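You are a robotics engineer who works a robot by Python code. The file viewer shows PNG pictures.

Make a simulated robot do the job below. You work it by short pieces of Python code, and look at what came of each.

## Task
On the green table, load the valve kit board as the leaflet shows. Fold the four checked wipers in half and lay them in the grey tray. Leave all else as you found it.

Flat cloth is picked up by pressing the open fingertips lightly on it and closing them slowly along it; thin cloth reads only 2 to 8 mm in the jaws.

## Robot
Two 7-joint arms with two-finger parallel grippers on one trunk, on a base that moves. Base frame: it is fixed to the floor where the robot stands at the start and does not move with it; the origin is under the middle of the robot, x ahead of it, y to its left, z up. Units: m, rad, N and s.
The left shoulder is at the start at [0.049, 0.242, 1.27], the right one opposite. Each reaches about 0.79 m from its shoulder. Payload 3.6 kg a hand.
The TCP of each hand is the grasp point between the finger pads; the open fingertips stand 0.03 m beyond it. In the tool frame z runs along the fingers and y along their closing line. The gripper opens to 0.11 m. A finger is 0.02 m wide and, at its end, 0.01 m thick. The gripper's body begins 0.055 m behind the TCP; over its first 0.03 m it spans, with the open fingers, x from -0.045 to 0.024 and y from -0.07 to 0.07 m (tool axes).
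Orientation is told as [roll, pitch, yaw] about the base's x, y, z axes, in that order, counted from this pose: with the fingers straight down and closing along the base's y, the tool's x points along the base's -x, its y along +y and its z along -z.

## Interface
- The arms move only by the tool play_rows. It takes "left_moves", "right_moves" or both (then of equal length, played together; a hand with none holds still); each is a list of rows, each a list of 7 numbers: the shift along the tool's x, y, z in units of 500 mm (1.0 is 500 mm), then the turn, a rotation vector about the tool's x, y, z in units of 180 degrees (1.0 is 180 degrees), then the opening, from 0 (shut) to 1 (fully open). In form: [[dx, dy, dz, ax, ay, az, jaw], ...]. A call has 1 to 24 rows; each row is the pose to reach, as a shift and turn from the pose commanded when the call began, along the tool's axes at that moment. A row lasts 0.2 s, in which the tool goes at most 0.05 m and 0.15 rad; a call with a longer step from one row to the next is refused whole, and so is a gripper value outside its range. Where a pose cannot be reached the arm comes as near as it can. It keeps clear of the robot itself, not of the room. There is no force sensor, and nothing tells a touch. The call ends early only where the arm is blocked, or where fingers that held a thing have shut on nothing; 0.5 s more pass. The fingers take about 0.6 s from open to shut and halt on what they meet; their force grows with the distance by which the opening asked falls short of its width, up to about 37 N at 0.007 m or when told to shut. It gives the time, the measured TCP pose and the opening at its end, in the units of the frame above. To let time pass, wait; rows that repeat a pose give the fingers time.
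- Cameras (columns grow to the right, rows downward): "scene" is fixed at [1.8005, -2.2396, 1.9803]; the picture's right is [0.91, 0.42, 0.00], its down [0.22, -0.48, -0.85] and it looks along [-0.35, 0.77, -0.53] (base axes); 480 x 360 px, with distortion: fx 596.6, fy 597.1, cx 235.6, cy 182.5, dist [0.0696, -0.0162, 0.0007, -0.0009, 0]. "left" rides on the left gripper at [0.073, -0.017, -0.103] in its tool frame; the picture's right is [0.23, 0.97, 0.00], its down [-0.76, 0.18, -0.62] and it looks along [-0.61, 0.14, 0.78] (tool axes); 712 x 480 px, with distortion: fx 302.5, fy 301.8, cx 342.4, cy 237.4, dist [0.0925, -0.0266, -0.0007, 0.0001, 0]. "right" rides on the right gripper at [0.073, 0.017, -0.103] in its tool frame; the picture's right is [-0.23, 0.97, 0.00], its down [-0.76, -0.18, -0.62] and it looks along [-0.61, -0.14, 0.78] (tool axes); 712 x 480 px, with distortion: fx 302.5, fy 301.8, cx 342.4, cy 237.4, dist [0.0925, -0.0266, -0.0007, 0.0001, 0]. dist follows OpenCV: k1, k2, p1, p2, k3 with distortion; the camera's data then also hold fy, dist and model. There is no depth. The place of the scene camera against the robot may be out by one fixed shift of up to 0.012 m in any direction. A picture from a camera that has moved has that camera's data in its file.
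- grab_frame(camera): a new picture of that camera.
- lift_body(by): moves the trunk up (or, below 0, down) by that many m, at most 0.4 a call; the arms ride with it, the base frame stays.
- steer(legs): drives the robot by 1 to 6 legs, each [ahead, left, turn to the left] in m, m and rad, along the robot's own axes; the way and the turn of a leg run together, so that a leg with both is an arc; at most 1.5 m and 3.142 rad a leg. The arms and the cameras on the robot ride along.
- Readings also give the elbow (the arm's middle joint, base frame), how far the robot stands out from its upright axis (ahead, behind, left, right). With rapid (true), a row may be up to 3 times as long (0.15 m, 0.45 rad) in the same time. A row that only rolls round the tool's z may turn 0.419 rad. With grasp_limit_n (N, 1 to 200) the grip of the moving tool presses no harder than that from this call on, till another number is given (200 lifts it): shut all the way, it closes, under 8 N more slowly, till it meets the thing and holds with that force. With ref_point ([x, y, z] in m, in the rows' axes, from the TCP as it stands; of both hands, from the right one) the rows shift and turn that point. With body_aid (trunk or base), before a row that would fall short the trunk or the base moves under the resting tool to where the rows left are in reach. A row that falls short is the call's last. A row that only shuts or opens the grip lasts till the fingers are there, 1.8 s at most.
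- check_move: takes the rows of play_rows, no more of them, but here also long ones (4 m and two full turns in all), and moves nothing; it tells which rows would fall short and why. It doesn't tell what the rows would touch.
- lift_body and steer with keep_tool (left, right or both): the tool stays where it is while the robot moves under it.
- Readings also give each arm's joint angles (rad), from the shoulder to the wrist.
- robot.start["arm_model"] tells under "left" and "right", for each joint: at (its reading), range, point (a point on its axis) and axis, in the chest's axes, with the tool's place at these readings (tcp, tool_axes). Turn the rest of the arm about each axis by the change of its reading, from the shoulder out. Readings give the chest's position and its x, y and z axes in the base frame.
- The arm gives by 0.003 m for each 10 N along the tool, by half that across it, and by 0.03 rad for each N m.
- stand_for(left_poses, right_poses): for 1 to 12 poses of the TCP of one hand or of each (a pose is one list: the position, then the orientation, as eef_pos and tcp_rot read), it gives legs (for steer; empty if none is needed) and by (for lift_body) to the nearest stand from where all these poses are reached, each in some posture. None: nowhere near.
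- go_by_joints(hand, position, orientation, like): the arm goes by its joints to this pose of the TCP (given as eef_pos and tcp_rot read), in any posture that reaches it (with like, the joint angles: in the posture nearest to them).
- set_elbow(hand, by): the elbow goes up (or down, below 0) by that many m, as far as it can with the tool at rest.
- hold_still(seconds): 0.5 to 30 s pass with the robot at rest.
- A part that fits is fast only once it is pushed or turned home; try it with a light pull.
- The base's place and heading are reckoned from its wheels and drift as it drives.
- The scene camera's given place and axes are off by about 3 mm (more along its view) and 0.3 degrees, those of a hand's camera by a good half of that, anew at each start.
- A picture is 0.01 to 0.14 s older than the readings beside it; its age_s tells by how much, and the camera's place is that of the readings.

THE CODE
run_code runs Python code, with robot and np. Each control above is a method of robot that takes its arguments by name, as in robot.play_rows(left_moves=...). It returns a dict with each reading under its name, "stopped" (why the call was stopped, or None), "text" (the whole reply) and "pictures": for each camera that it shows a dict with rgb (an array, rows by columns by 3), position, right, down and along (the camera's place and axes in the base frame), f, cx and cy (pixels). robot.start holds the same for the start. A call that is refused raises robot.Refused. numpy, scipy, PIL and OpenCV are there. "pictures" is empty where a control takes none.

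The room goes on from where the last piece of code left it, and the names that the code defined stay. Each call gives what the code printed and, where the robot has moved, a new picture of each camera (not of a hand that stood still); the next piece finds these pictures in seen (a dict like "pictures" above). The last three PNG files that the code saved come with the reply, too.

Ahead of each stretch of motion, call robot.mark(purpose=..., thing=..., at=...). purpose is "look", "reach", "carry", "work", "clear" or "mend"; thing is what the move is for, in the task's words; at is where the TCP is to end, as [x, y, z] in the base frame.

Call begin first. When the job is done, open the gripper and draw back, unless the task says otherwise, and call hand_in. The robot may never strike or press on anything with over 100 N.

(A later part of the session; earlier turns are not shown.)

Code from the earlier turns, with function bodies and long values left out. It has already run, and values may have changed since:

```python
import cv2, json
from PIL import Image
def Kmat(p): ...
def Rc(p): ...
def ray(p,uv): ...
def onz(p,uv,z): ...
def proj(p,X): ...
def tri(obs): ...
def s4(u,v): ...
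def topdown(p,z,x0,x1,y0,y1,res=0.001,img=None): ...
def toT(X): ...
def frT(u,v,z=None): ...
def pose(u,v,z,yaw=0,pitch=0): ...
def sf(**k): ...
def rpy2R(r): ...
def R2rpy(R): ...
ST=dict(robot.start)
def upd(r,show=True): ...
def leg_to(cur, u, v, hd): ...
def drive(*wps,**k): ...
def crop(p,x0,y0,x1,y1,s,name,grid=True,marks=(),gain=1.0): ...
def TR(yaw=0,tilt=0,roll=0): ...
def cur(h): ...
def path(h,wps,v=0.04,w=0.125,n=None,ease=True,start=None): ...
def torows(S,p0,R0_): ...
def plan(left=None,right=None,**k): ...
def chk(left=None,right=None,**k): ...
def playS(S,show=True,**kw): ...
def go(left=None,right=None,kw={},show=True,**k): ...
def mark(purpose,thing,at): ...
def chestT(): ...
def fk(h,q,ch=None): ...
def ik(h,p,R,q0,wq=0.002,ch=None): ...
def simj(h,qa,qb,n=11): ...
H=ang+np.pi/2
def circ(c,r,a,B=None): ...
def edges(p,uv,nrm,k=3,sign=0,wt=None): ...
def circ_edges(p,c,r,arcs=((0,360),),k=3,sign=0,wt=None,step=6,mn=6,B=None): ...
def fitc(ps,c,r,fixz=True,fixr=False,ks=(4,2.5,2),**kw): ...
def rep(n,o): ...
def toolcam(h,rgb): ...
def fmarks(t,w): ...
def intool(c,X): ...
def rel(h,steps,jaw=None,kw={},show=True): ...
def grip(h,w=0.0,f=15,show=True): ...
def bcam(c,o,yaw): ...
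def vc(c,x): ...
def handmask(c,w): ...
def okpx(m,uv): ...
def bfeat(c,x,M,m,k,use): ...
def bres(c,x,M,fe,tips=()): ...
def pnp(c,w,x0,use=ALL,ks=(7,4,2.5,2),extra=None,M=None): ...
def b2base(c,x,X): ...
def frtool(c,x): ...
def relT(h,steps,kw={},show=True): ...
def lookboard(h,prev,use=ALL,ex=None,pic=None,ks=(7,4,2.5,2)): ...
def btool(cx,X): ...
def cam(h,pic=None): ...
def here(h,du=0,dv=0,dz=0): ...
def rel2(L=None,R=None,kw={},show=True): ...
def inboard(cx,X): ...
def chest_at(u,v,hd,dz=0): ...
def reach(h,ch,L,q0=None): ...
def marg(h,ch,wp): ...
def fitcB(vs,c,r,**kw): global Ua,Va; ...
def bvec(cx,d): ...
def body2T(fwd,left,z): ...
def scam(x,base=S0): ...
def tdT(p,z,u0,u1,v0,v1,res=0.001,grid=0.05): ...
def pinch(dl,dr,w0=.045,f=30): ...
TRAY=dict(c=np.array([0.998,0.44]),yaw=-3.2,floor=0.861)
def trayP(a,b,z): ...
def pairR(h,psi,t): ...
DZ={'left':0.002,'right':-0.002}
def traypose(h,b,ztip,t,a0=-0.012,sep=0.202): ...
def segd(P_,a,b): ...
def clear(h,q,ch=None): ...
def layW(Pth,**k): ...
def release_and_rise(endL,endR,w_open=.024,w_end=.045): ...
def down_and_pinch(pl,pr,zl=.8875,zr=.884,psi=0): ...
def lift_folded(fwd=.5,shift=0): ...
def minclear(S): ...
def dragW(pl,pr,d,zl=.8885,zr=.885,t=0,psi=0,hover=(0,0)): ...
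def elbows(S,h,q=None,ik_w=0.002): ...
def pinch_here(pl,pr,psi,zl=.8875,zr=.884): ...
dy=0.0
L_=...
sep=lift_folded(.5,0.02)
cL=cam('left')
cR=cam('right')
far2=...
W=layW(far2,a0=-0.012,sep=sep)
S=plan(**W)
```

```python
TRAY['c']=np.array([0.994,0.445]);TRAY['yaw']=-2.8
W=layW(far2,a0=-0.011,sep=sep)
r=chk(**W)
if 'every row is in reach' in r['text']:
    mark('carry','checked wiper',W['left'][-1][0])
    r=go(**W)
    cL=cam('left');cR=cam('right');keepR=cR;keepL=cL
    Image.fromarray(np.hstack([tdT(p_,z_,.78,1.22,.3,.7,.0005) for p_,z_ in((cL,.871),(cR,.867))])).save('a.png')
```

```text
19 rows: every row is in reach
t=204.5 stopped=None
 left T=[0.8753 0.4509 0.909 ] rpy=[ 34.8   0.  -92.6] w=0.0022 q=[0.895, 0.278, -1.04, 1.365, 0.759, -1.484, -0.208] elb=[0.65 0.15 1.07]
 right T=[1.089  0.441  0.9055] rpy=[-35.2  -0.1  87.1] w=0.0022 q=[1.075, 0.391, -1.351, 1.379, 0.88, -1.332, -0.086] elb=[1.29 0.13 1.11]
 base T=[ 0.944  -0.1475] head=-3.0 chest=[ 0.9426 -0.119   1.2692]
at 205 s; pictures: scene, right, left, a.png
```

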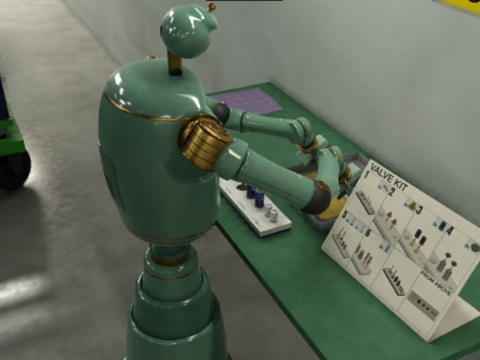

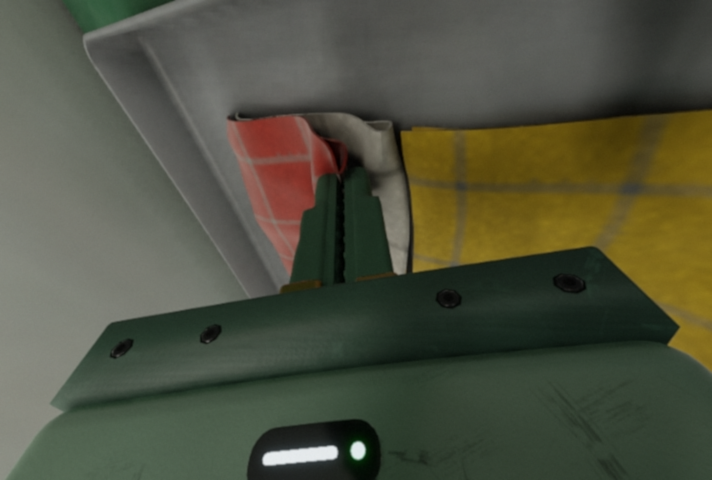

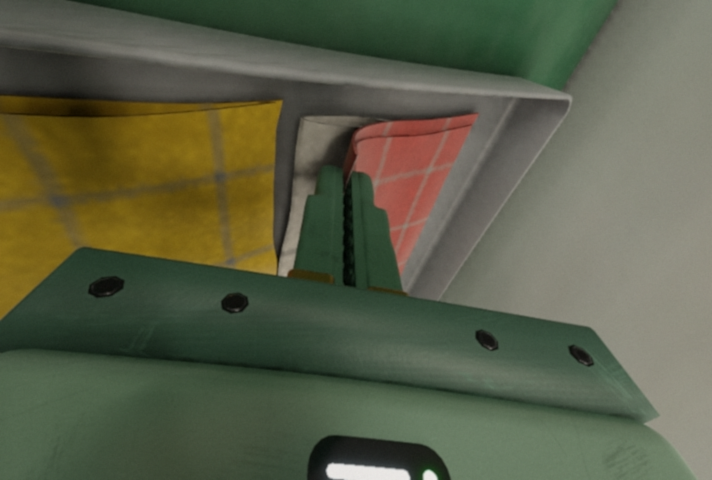

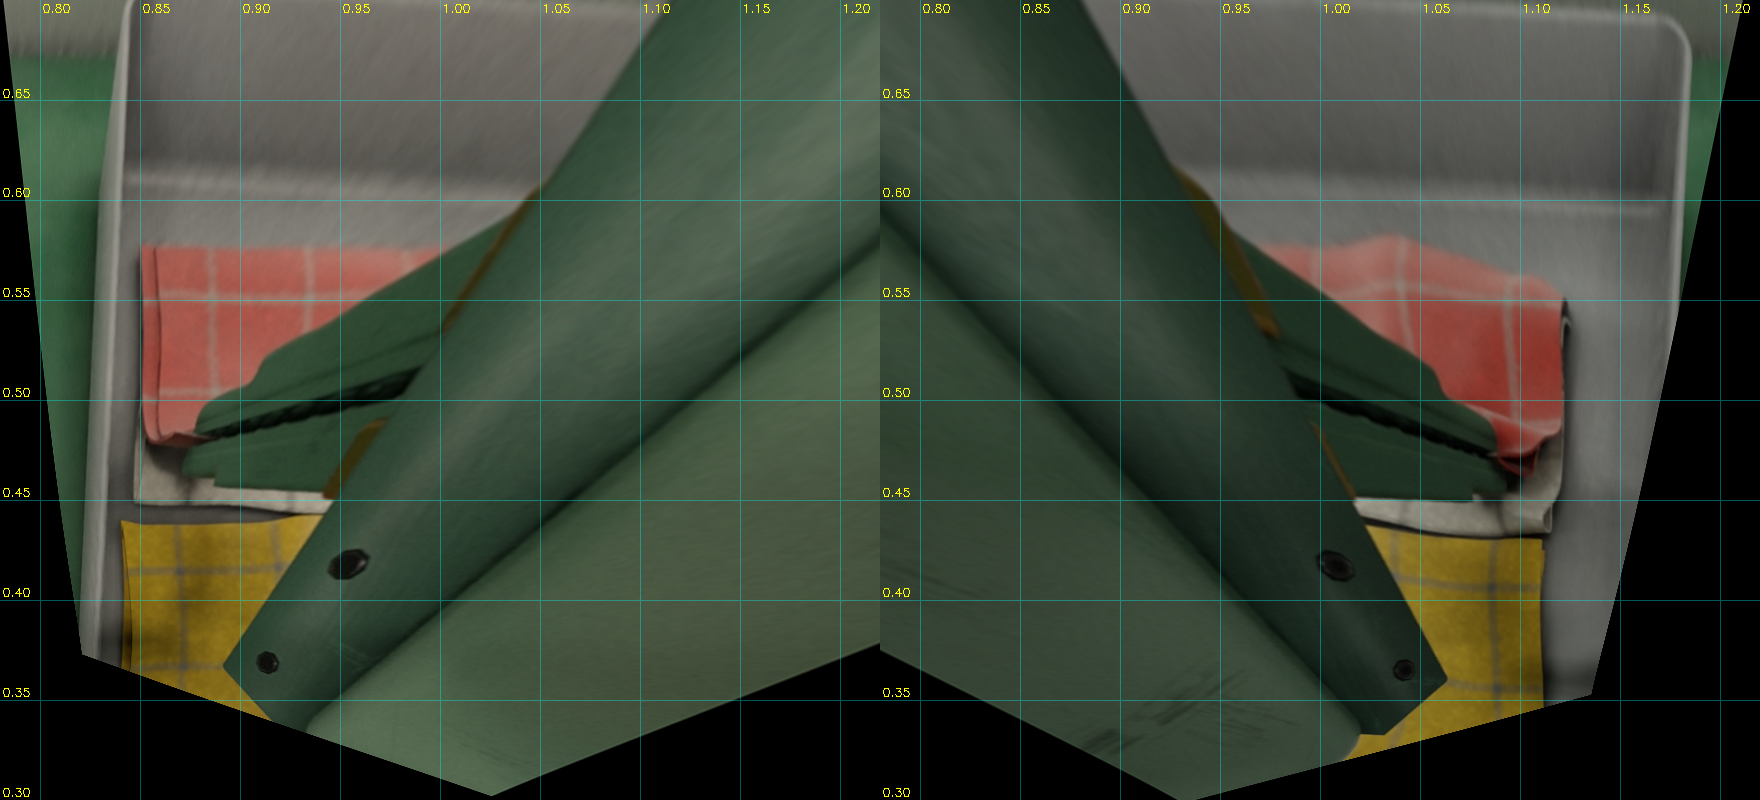

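```python
print(toT(cur('left')[0]), toT(cur('right')[0]))
print(ST.keys())
```

```text
[0.8753 0.4509 0.909 ] [1.089  0.441  0.9055]
dict_keys(['stopped', 'text', 'time', 'left_eef_pos', 'left_tcp_rot', 'left_gripper_width', 'left_joint angles', 'left_elbow', 'right_eef_pos', 'right_tcp_rot', 'right_gripper_width', 'right_joint angles', 'right_elbow', 'trunk travel left (down, up)', 'robot x, y, heading', 'stands out', 'chest position', 'chest axes', 'pictures', 'arm_model', "right joints allow a turn about the tool's z of", "left joints allow a turn about the tool's z of", 'stopped in row 16 (left hand)'])
at 205 s; pictures: none, as the robot has not moved
```

```python
eL,eR=body2T(.545,.16,1.08),body2T(.545,-.05,1.08)
print(toT(eL),toT(eR))
r=release_and_rise(eL,eR,w_open=.024,w_end=.024)
pl_,pr_=cam('left'),cam('right')
a=tdT(pl_,.875,.78,1.22,.22,.66);b=tdT(pr_,.875,.78,1.22,.22,.66)
from PIL import Image
Image.fromarray(np.hstack([a,b])).save('td.png')
```

```text
[0.8125 0.405  1.08  ] [1.0222 0.3941 1.08  ]
t=207.8 stopped=None
 left T=[0.8121 0.4043 1.0802] rpy=[  0.2  -0.1 -93.2] w=0.0245 q=[1.302, 0.391, -0.969, 1.374, 2.114, -2.494, 0.213] elb=[0.62 0.2  1.18]
 right T=[1.0214 0.3942 1.0797] rpy=[ 0.   0.1 87. ] w=0.0241 q=[1.501, 0.169, -1.29, 1.171, 2.086, -2.169, 0.141] elb=[1.23 0.19 1.23]
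 base T=[ 0.944  -0.1475] head=-3.0 chest=[ 0.9427 -0.1189  1.269 ]
at 208 s; pictures: scene, right, left, td.png
```

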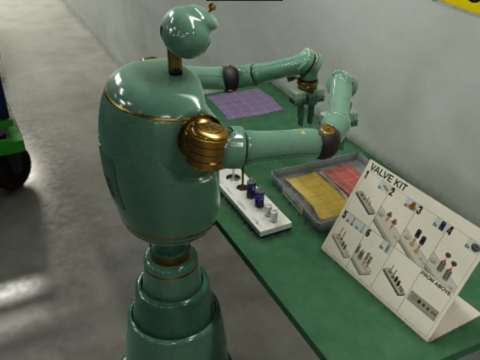

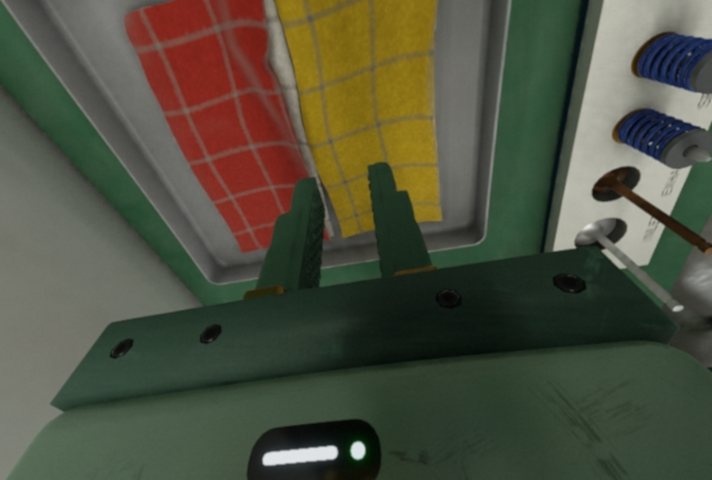

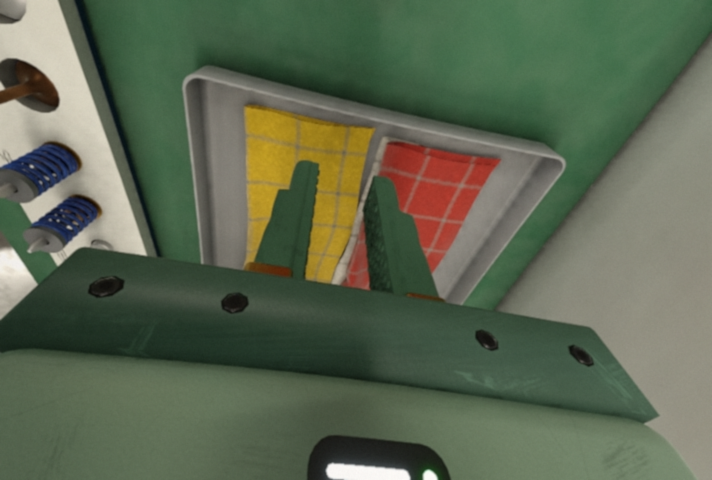

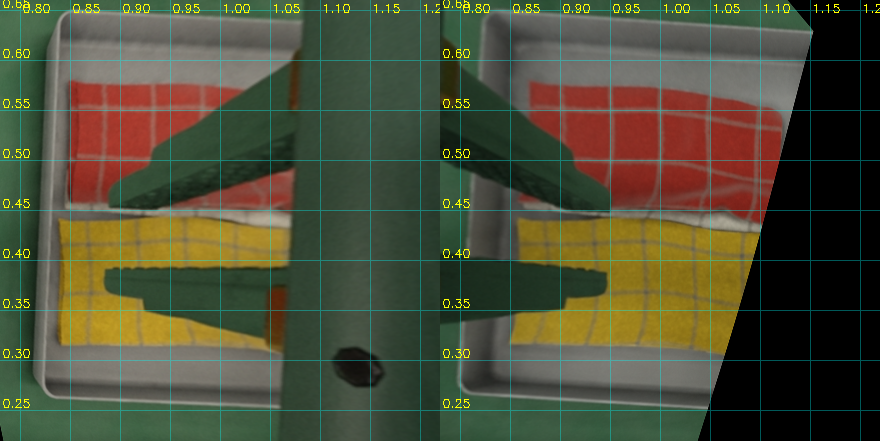

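```python
print(ST['stands out'])
mark('reach','checked wiper',frT(.084,.33,1.08))
r=drive((0.33,-0.22,7))
pl_,pr_=cam('left'),cam('right')
a=tdT(pl_,.860,-.02,.42,.22,.66);b=tdT(pr_,.858,-.02,.42,.22,.66)
Image.fromarray(np.hstack([a,b])).save('td.png')
```

```text
[0.6, 0.32, 0.42, 0.34]
legs [[-0.051, 0.617, 0.174]]
t=212.0 stopped=None
 left T=[0.0903 0.3009 1.0795] rpy=[  0.2  -0.1 -83. ] w=0.0245 q=[1.302, 0.391, -0.969, 1.374, 2.112, -2.494, 0.213] elb=[-0.06  0.07  1.18]
 right T=[0.2981 0.3279 1.0793] rpy=[-0.1  0.1 97.2] w=0.0241 q=[1.499, 0.169, -1.29, 1.171, 2.082, -2.168, 0.141] elb=[0.53 0.17 1.23]
 base T=[ 0.3143 -0.2204] head=6.9 chest=[ 0.3107 -0.1911  1.2692]
at 212 s; pictures: scene, right, left, td.png
```

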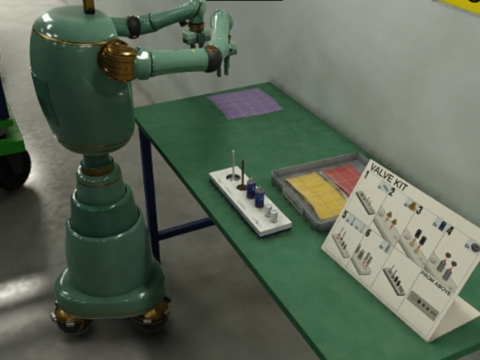

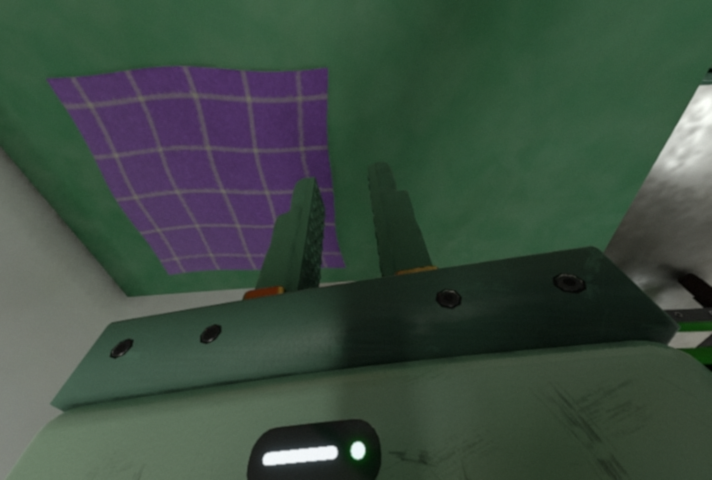

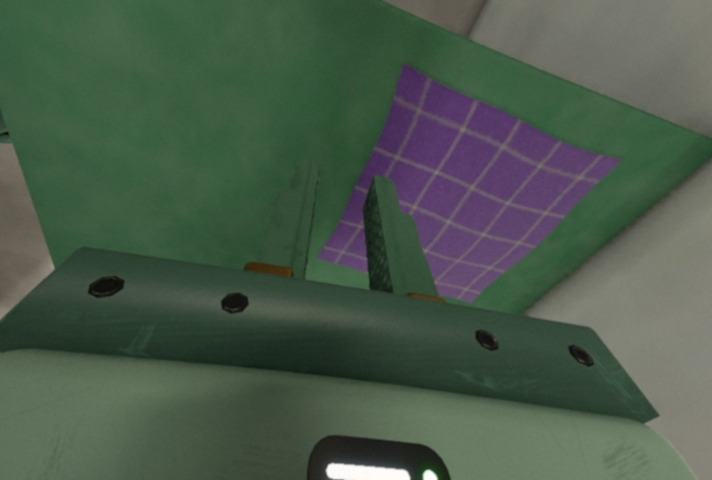

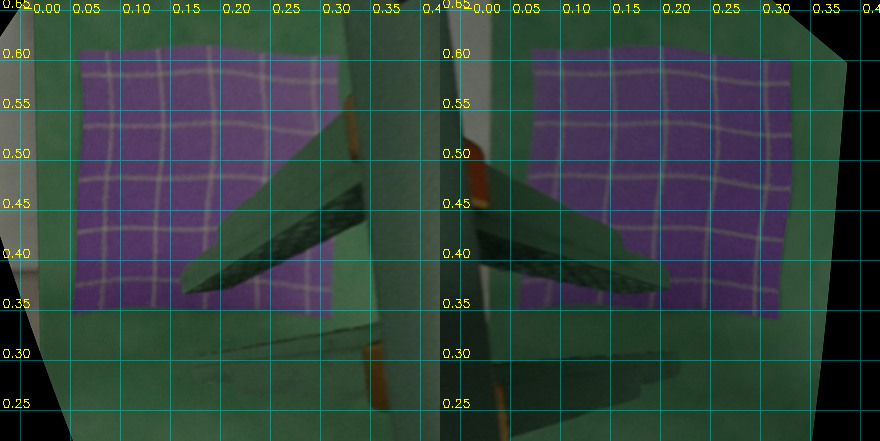

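```python
for t in (0,8,15):
    for pl,pr in [((.081,.380),(.294,.373))]:
        W=dragW(pl,pr,.18,t=t,psi=0)
        print(t);chk(**W)
        S=plan(**W);print(minclear(S))
print(ST['trunk travel left (down, up)'])
```

```text
0
21 rows: left hand would fall short: row 7, 8, 9 (row 7: the arm is stretched; short by 0.012 m and 0.0 rad; another posture of the arm reaches the last pose; with body_aid the robot looks for a place from which the rows are in reach)
right hand would fall short: row 8 (row 8: the arm is stretched; short by 0.005 m and 0.0 rad; another posture of the arm reaches the last pose; with body_aid the robot looks for a place from which the rows are in reach)
{'left': {'leaf': 1.075, 'valves': 0.656}, 'right': {'leaf': 0.616, 'valves': 0.19}}
8
21 rows: every row is in reach
{'left': {'leaf': 1.075, 'valves': 0.655}, 'right': {'leaf': 0.612, 'valves': 0.181}}
15
21 rows: every row is in reach
{'left': {'leaf': 1.075, 'valves': 0.654}, 'right': {'leaf': 0.61, 'valves': 0.175}}
[-0.383, 0.38]
at 212 s; pictures: scene
```

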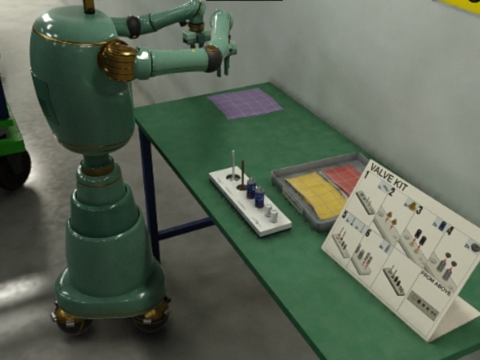

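```python
W=dragW((.081,.383),(.294,.376),.17,zl=.8885,zr=.8855,t=7,psi=0)
for h,p in(('left',(.088,.320)),('right',(.302,.311))):
    w=W[h];w[0]=(w[0][0],w[0][1],.012,.04)
    e=w[-1][0]
    w+=[(e+[0,0,.022],None,None,.012),(frT(*p,.935),TR((-90 if h=='left' else 90)-2.3,0),.045,.03)]
c=chk(**W)
if 'every row' in c['text']:
    mark('work','checked wiper',W['left'][-3][0])
    r=go(**W)
    pl_,pr_=cam('left'),cam('right')
    a=tdT(pl_,.860,-.02,.42,.1,.54);b=tdT(pr_,.858,-.02,.42,.1,.54)
    Image.fromarray(np.hstack([a,b])).save('td.png')
```

```text
26 rows: every row is in reach
t=218.2 stopped=None
 left T=[0.0879 0.3195 0.9354] rpy=[ -0.2  -0.2 -92.2] w=0.0450 q=[1.044, 0.26, -0.864, 1.114, 1.538, -2.108, -0.424] elb=[-0.02  0.05  1.11]
 right T=[0.3016 0.3107 0.935 ] rpy=[ 0.3  0.1 87.7] w=0.0446 q=[1.236, 0.171, -1.335, 1.145, 1.731, -1.869, 0.117] elb=[0.54 0.15 1.15]
 base T=[ 0.3145 -0.2203] head=6.9 chest=[ 0.3104 -0.1915  1.2696]
at 218 s; pictures: scene, right, left, td.png
```

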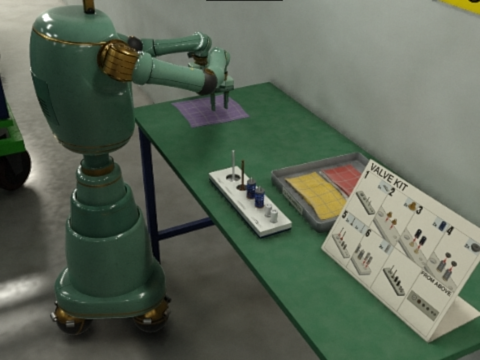

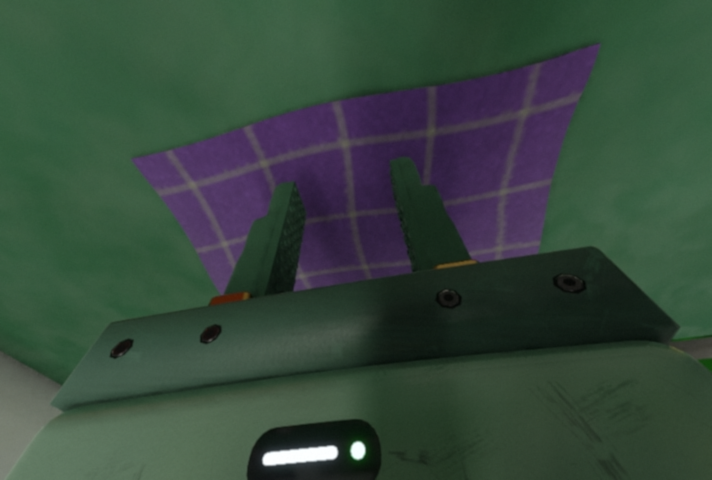

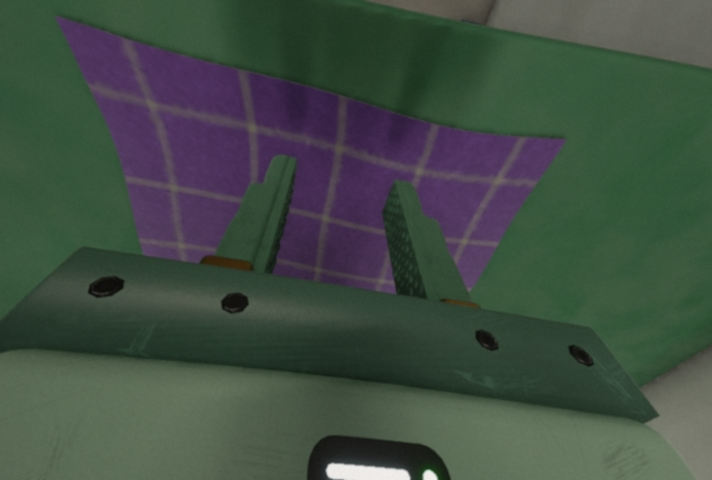

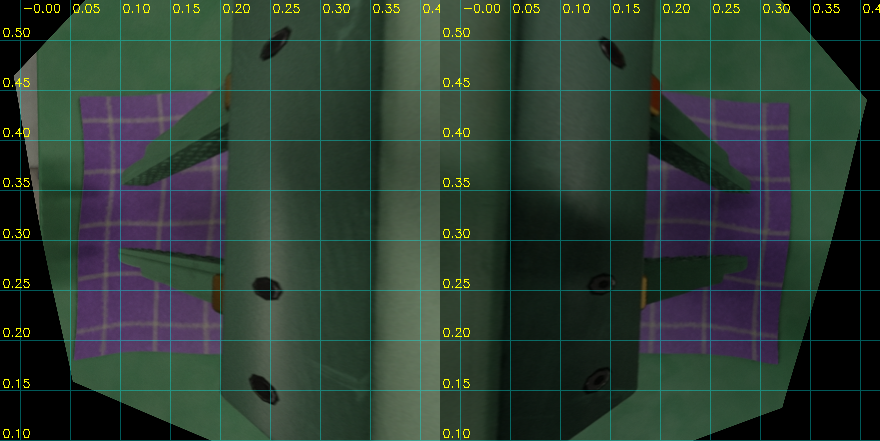

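```python
a=tdT(pl_,.861,.02,.2,.16,.47,res=.0004,grid=.02);b=tdT(pr_,.857,.19,.37,.16,.47,res=.0004,grid=.02)
Image.fromarray(np.hstack([a,b])).save('td.png')
```

```text
at 218 s; pictures: td.png
```

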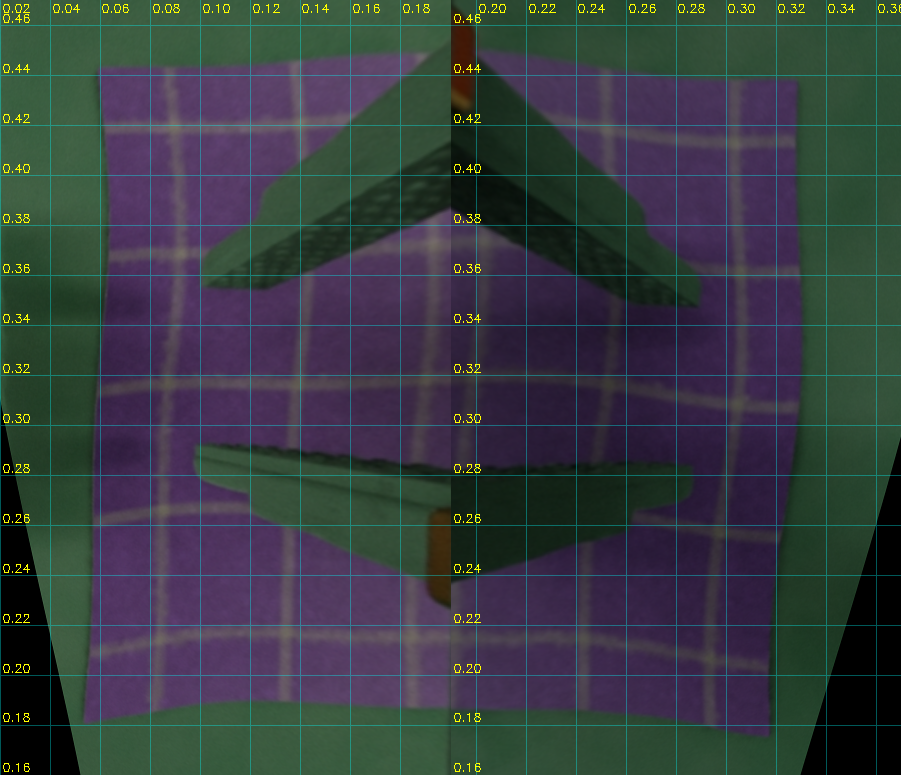

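```python
r=pinch_here((.089,.315),(.304,.3085),-2,zl=.886,zr=.8835)
print(ST['left_gripper_width'],ST['right_gripper_width'])
```

```text
t=221.6 stopped=None
 left T=[0.0897 0.3152 0.8906] rpy=[  0.3   0.3 -92.2] w=0.0022 q=[0.991, 0.236, -0.885, 1.037, 1.405, -1.95, -0.539] elb=[-0.01  0.05  1.09]
 right T=[0.3033 0.3073 0.8876] rpy=[-0.2 -0.4 88.1] w=0.0022 q=[1.155, 0.147, -1.342, 1.065, 1.606, -1.742, 0.009] elb=[0.53 0.14 1.12]
 base T=[ 0.3145 -0.2203] head=6.9 chest=[ 0.3105 -0.1932  1.2695]
0.0022 0.0022
at 222 s; pictures: scene, right, left
```

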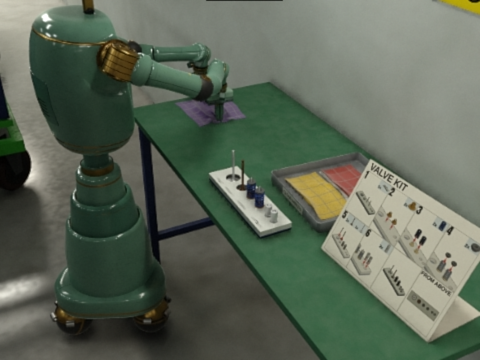

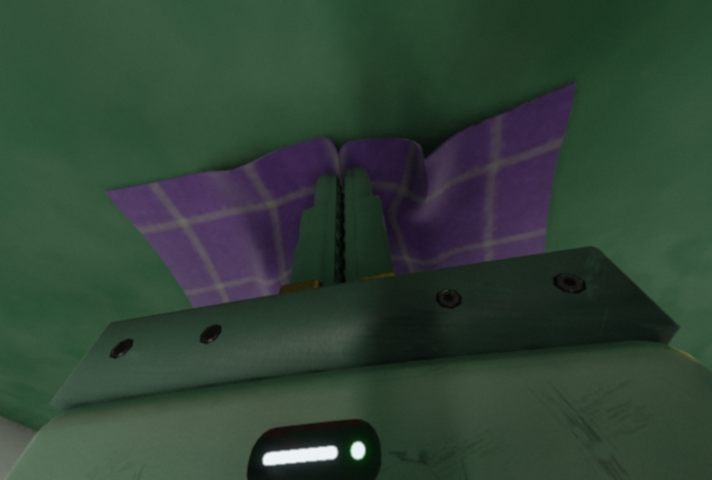

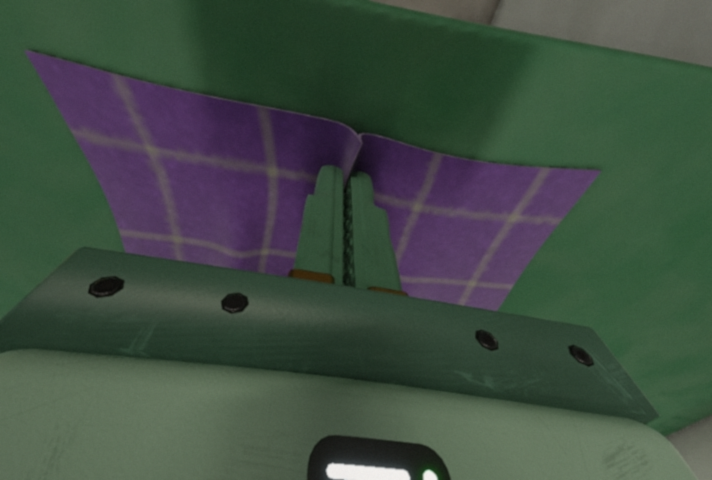

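```python
sep=lift_folded(.5,-.053);print(sep)
```

```text
t=224.1 stopped=None
 left T=[0.1477 0.2636 1.0749] rpy=[ -0.1  -0.5 -83.2] w=0.0022 q=[1.325, 0.377, -1.1, 1.545, 2.164, -2.412, 0.387] elb=[-0.06  0.07  1.18]
 right T=[0.3593 0.2895 1.0776] rpy=[-0.1  0.2 96.8] w=0.0022 q=[1.48, 0.424, -1.321, 1.545, 2.159, -2.168, 0.274] elb=[0.61 0.16 1.22]
 base T=[ 0.3145 -0.2203] head=6.9 chest=[ 0.3104 -0.1912  1.2695]
0.21377046100899913
at 224 s; pictures: scene, right, left
```

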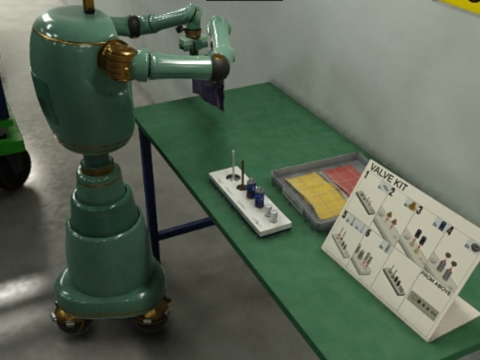

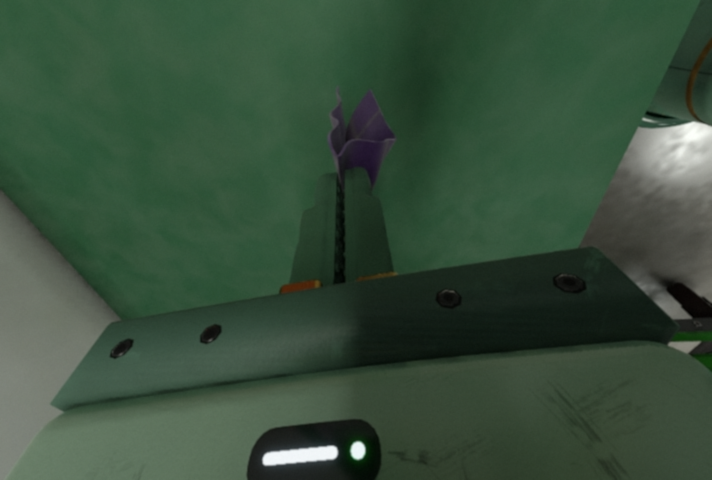

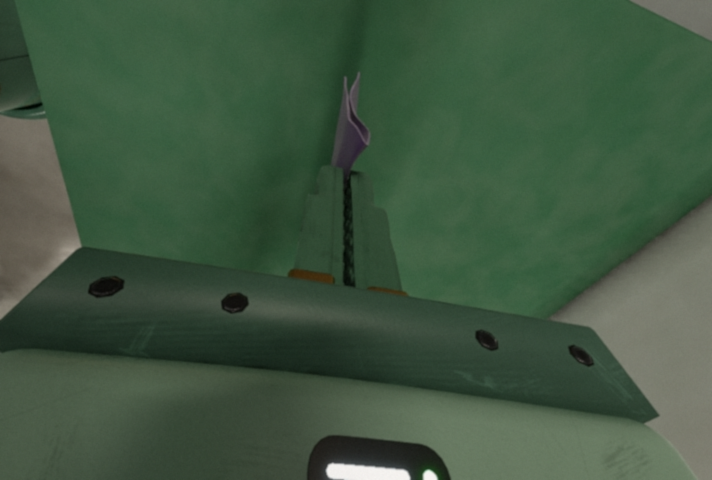

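```python
p=cam('right');q=cam('left');s=robot.grab_frame(camera='scene')['pictures']['scene']
a=cv2.resize(p['rgb'][70:210,290:430],None,fx=5,fy=5,interpolation=cv2.INTER_CUBIC)
b=cv2.resize(q['rgb'][55:195,280:420],None,fx=5,fy=5,interpolation=cv2.INTER_CUBIC)
c=cv2.resize(s['rgb'][55:125,175:245],None,fx=10,fy=10,interpolation=cv2.INTER_CUBIC)
g=lambda x:(255*(x/255.)**.6).astype('u1')
Image.fromarray(g(np.hstack([a,b,c]))).save('z.png')
```

```text
at 226 s; pictures: none, as the robot has not moved
```

View z.png

```text
The path z.png is not an absolute path, it should start with `/`. Maybe you meant /z.png?
```

```python
import os
print(os.getcwd())
Image.fromarray(g(np.hstack([a,b]))).save('z1.png');Image.fromarray(g(c)).save('z2.png')
```

```text
/workdir/runs/start0
at 226 s; pictures: z1.png, z2.png
```

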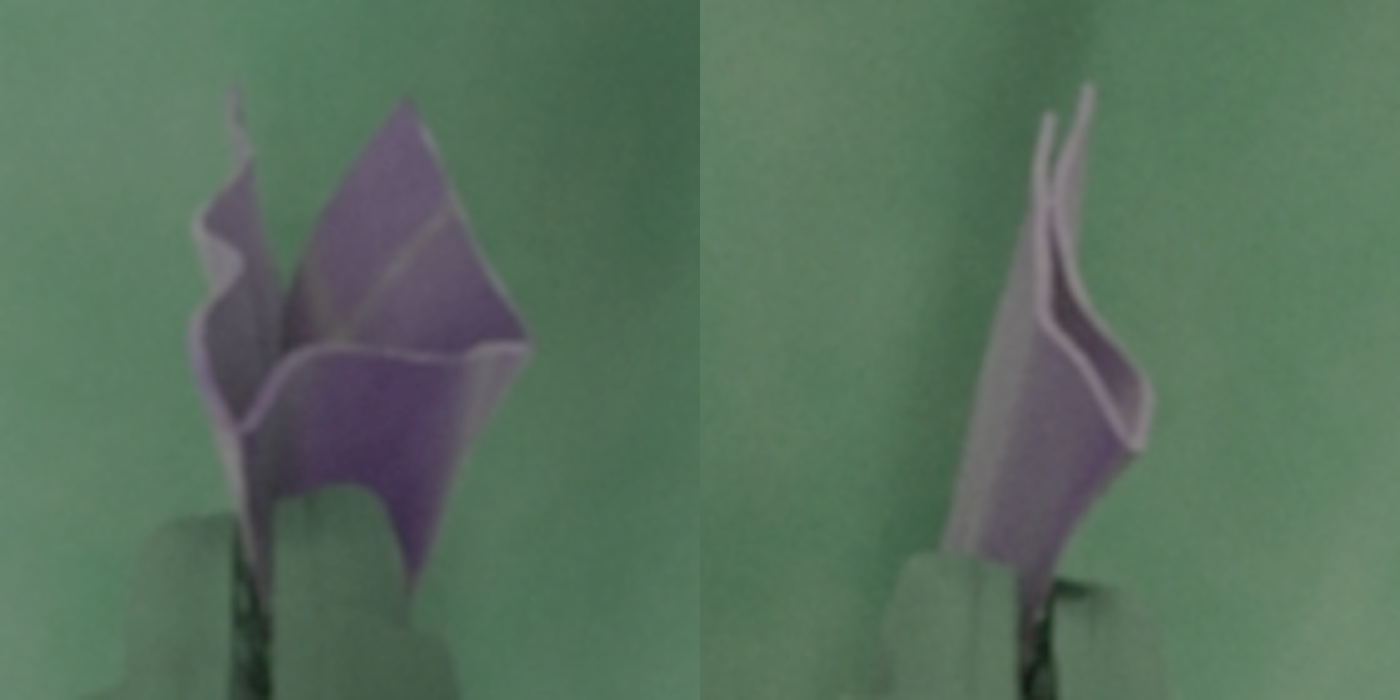

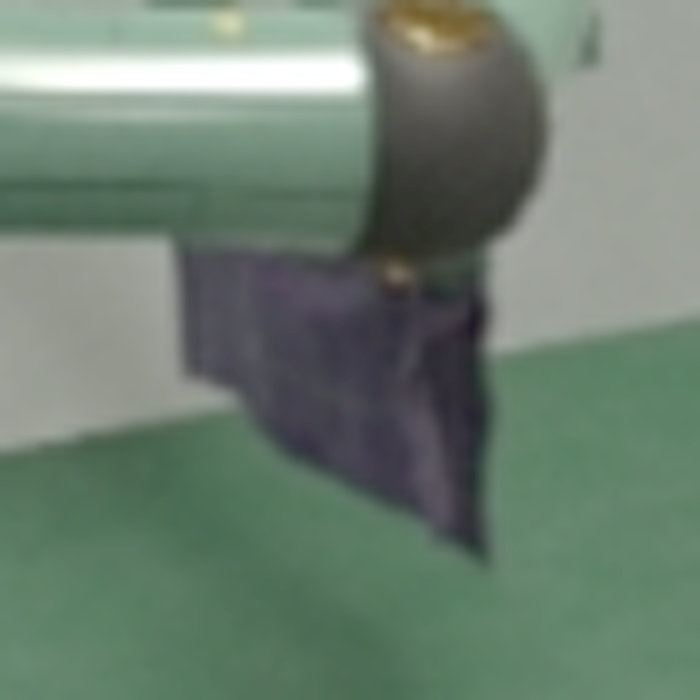

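```python
mark('carry','checked wiper',frT(.865,.35,1.08))
r=drive((0.937,-0.155,-4))
pl_,pr_=cam('left'),cam('right')
a=tdT(pl_,.866,.78,1.22,.22,.66);b=tdT(pr_,.863,.78,1.22,.22,.66)
Image.fromarray(np.hstack([a,b])).save('td.png')
print(TRAY)
```

```text
legs [[0.05, -0.625, -0.19]]
t=230.4 stopped=None
 left T=[0.873  0.3533 1.0752] rpy=[  0.   -0.2 -93.8] w=0.0022 q=[1.328, 0.377, -1.105, 1.545, 2.164, -2.414, 0.393] elb=[0.64 0.2  1.18]
 right T=[1.0854 0.3398 1.0772] rpy=[-0.1  0.2 86.3] w=0.0022 q=[1.48, 0.424, -1.321, 1.543, 2.157, -2.168, 0.271] elb=[1.31 0.17 1.22]
 base T=[ 0.9444 -0.1505] head=-3.7 chest=[ 0.9487 -0.1235  1.2695]
{'c': array([0.994, 0.445]), 'yaw': -2.8, 'floor': 0.861}
at 232 s; pictures: scene, right, left, td.png
```

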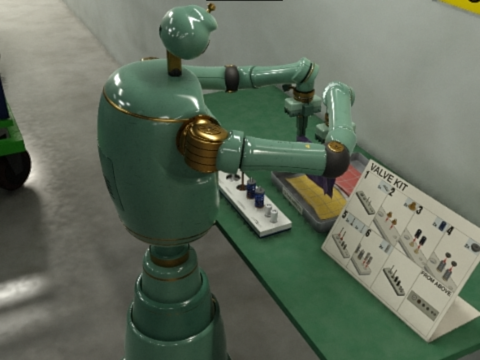

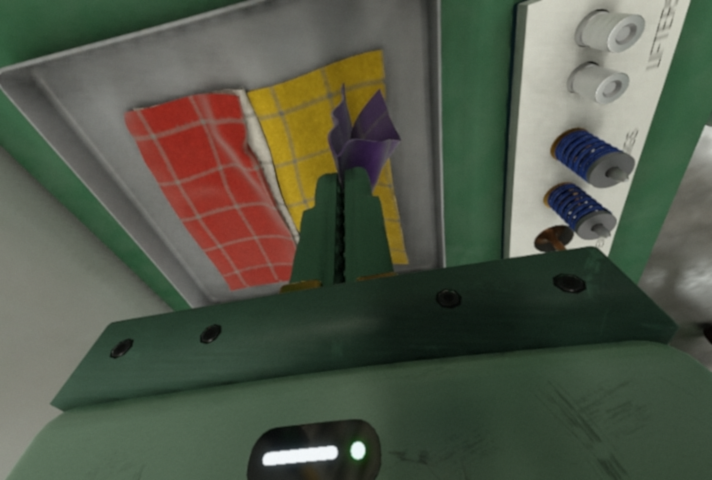

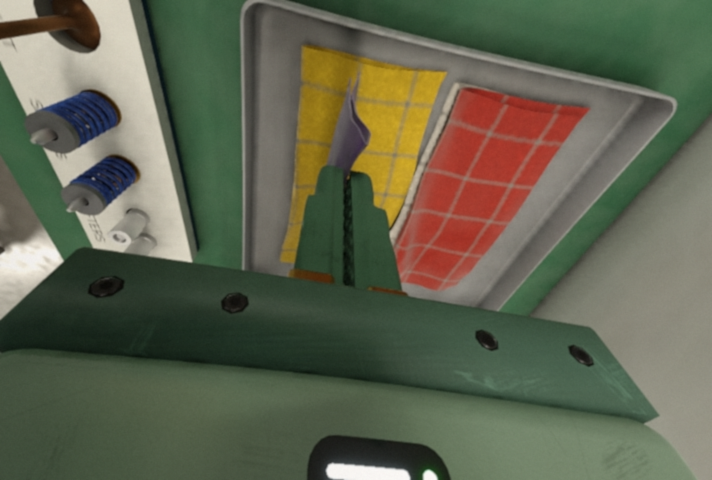

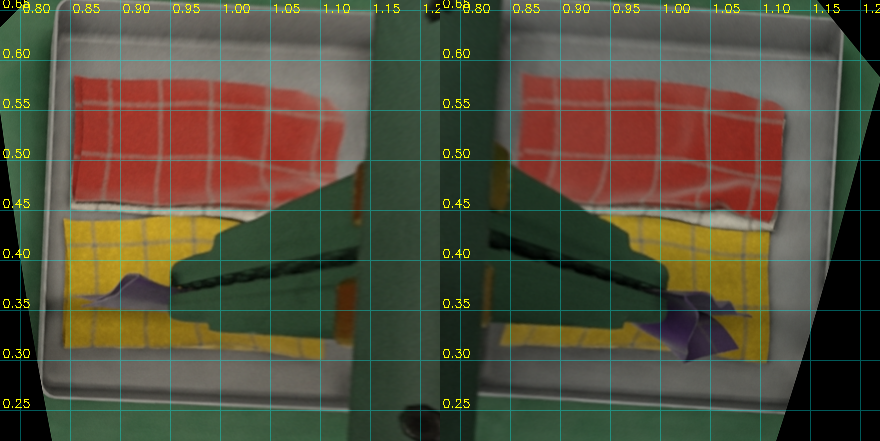

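```python
near2=[(0.0,1.036,16,.035),(0.043,1.014,24,.02),(0.02,0.984,24,.016),(-0.03,0.954,24,.022),(-0.075,0.912,24,.024),(-0.108,0.886,24,.02),(-0.124,0.879,24,.012)]
W=layW(near2,a0=-.011,sep=sep)
c=chk(**W);print(minclear(plan(**W)))
print(DZ)
```

```text
18 rows: every row is in reach
{'left': {'leaf': 0.289, 'valves': 0.049}, 'right': {'leaf': 0.017, 'valves': 0.094}}
{'left': 0.002, 'right': -0.002}
at 232 s; pictures: scene
```

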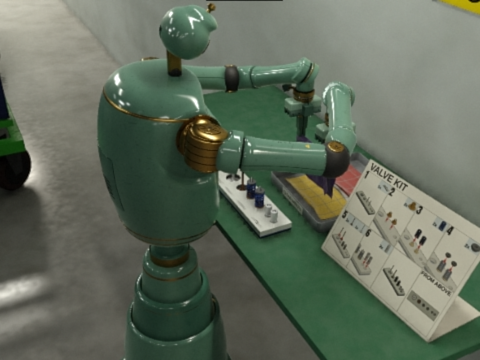

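```python
W=layW(near2[:4],a0=-.013,sep=sep)
print(minclear(plan(**layW(near2,a0=-.013,sep=sep))))
mark('carry','checked wiper',traypose('left',*near2[-1][:3],a0=-.013,sep=sep)[0])
r=go(**W)
```

```text
{'left': {'leaf': 0.29, 'valves': 0.05}, 'right': {'leaf': 0.019, 'valves': 0.093}}
t=234.1 stopped=None
 left T=[0.8718 0.4083 0.9835] rpy=[ 23.8  -0.1 -92.9] w=0.0022 q=[0.984, 0.346, -0.969, 1.587, 1.227, -1.96, -0.021] elb=[0.64 0.16 1.09]
 right T=[1.0849 0.3981 0.9798] rpy=[-23.9   0.   87.2] w=0.0022 q=[1.182, 0.415, -1.265, 1.559, 1.311, -1.738, 0.012] elb=[1.31 0.14 1.14]
 base T=[ 0.9441 -0.1505] head=-3.7 chest=[ 0.9477 -0.1238  1.2696]
at 234 s; pictures: scene, right, left
```

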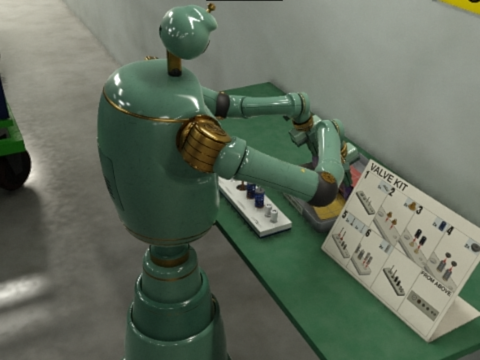

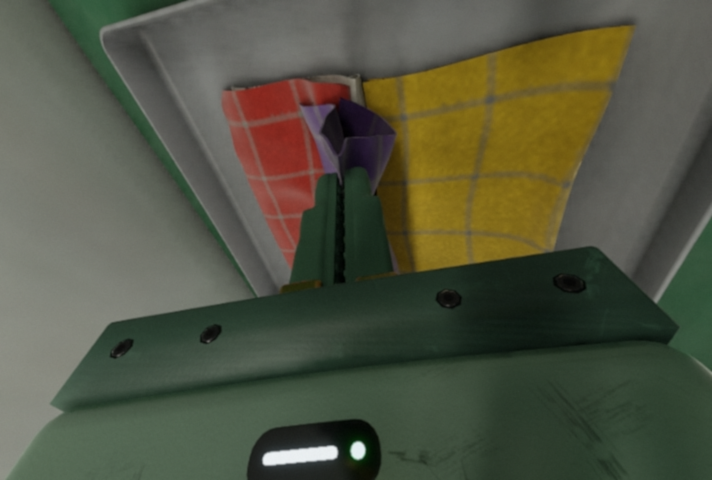

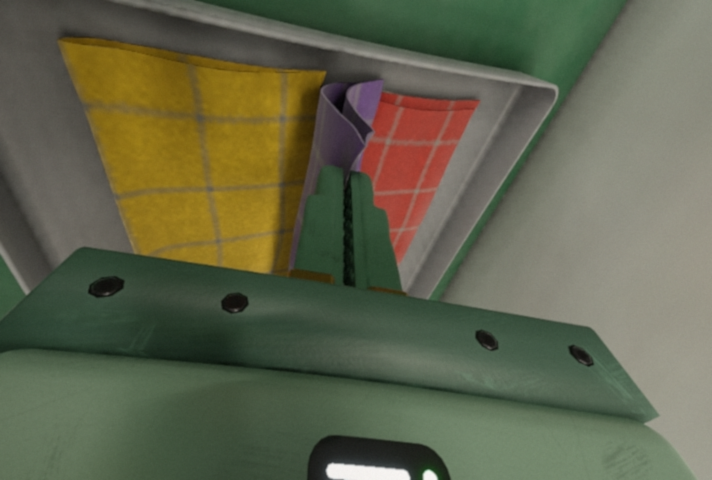

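```python
p=cam('right');q=cam('left')
a=cv2.resize(p['rgb'][65:205,280:420],None,fx=5,fy=5,interpolation=cv2.INTER_CUBIC)
b=cv2.resize(q['rgb'][55:195,280:420],None,fx=5,fy=5,interpolation=cv2.INTER_CUBIC)
Image.fromarray(g(np.hstack([a,b]))).save('z1.png')
```

```text
at 234 s; pictures: z1.png
```

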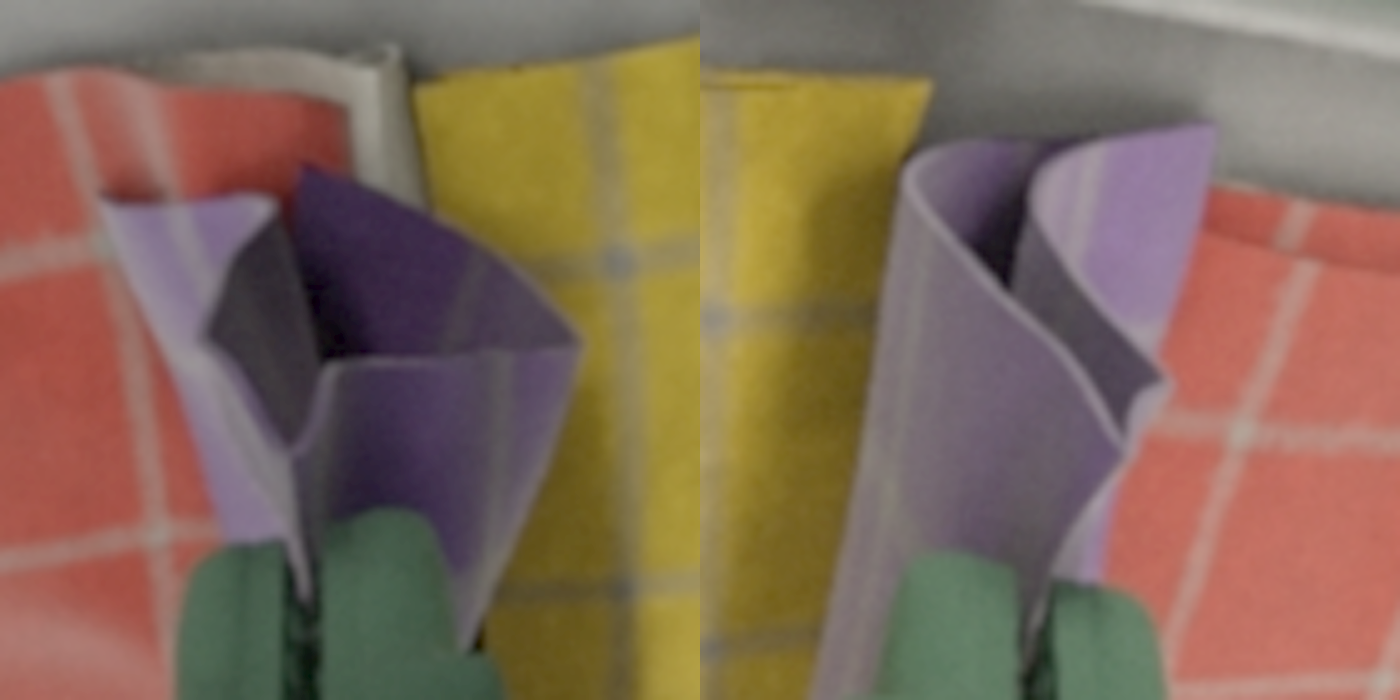

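```python
W=layW(near2[4:],a0=-.013,sep=sep)
mark('carry','checked wiper',traypose('left',*near2[-1][:3],a0=-.013,sep=sep)[0])
r=go(**W)
```

```text
t=236.5 stopped=None
 left T=[0.8675 0.3151 0.9075] rpy=[ 24.2   0.1 -92.6] w=0.0022 q=[0.744, 0.452, -1.073, 1.857, 1.037, -1.918, 0.143] elb=[0.61 0.11 1.05]
 right T=[1.0809 0.3046 0.9039] rpy=[-23.9   0.1  87.3] w=0.0022 q=[0.979, 0.52, -1.368, 1.833, 1.107, -1.726, 0.22] elb=[1.33 0.1  1.1 ]
 base T=[ 0.9441 -0.1505] head=-3.7 chest=[ 0.9477 -0.1238  1.2696]
at 237 s; pictures: scene, right, left
```

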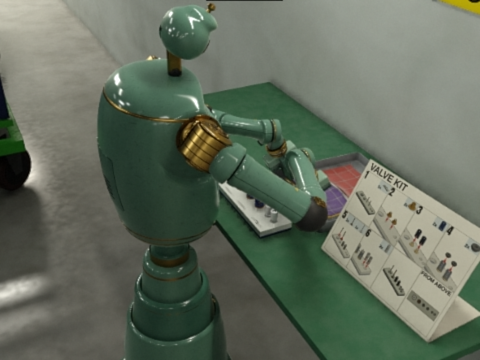

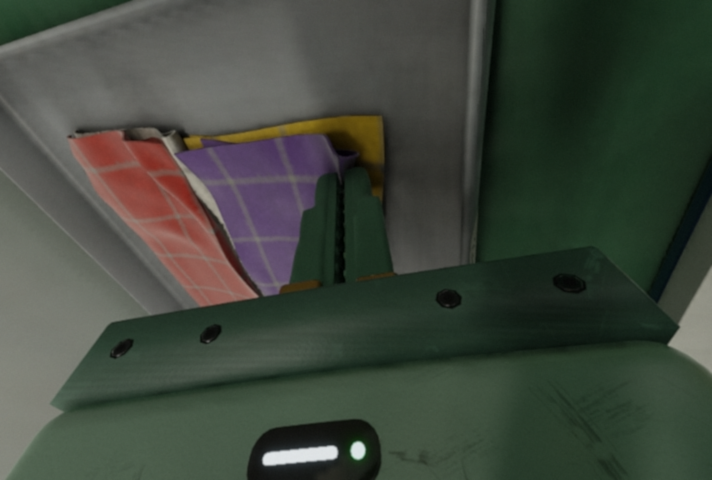

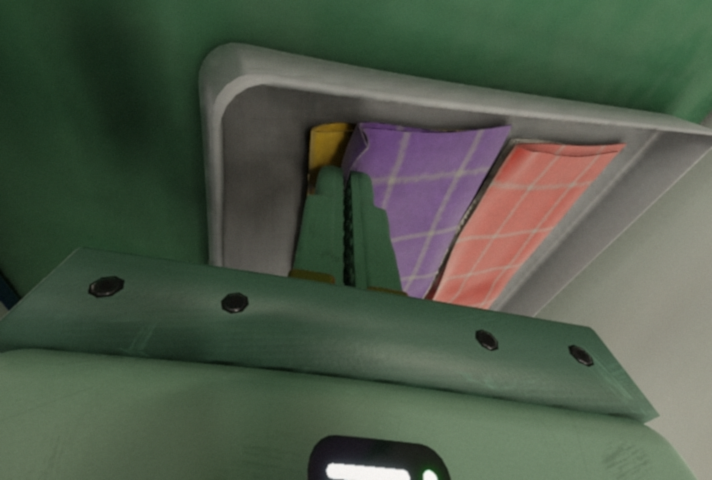

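```python
eL,eR=body2T(.5,.125,1.11),body2T(.5,-.1,1.11)
hd=np.degrees(ST['robot x, y, heading'][2]-H)
mark('clear','checked wiper',eL)
rel2(L=[(0,0,0,.012),(0,0,0,.022)],R=[(0,0,0,.012),(0,0,0,.022)],show=False)
W={}
for h,e in(('left',eL),('right',eR)):
    p,R=cur(h);back=p-R[:,2]*.035+[0,0,.004]
    W[h]=[(back,R,None,.014),((back+e)/2+[0,0,.02],pairR(h,hd,14),.05,.035),(e,pairR(h,hd,0),.11)]
print(minclear(plan(**W)))
r=go(**W)
pl_,pr_=cam('left'),cam('right')
a=tdT(pl_,.869,.78,1.22,.22,.66);b=tdT(pr_,.866,.78,1.22,.22,.66)
Image.fromarray(np.hstack([a,b])).save('td.png')
```

```text
{'left': {'leaf': 0.302, 'valves': 0.041}, 'right': {'leaf': 0.048, 'valves': 0.084}}
t=240.3 stopped=None
 left T=[0.852  0.3568 1.11  ] rpy=[  0.   -0.1 -93.8] w=0.1098 q=[1.414, 0.429, -1.114, 1.557, 2.292, -2.466, 0.421] elb=[0.62 0.21 1.21]
 right T=[1.0778 0.3415 1.1094] rpy=[ 0.2 -0.2 86.1] w=0.1102 q=[1.539, 0.398, -1.3, 1.517, 2.255, -2.241, 0.326] elb=[1.3  0.17 1.24]
 base T=[ 0.9441 -0.1505] head=-3.7 chest=[ 0.9478 -0.1236  1.2692]
at 240 s; pictures: scene, right, left, td.png
```

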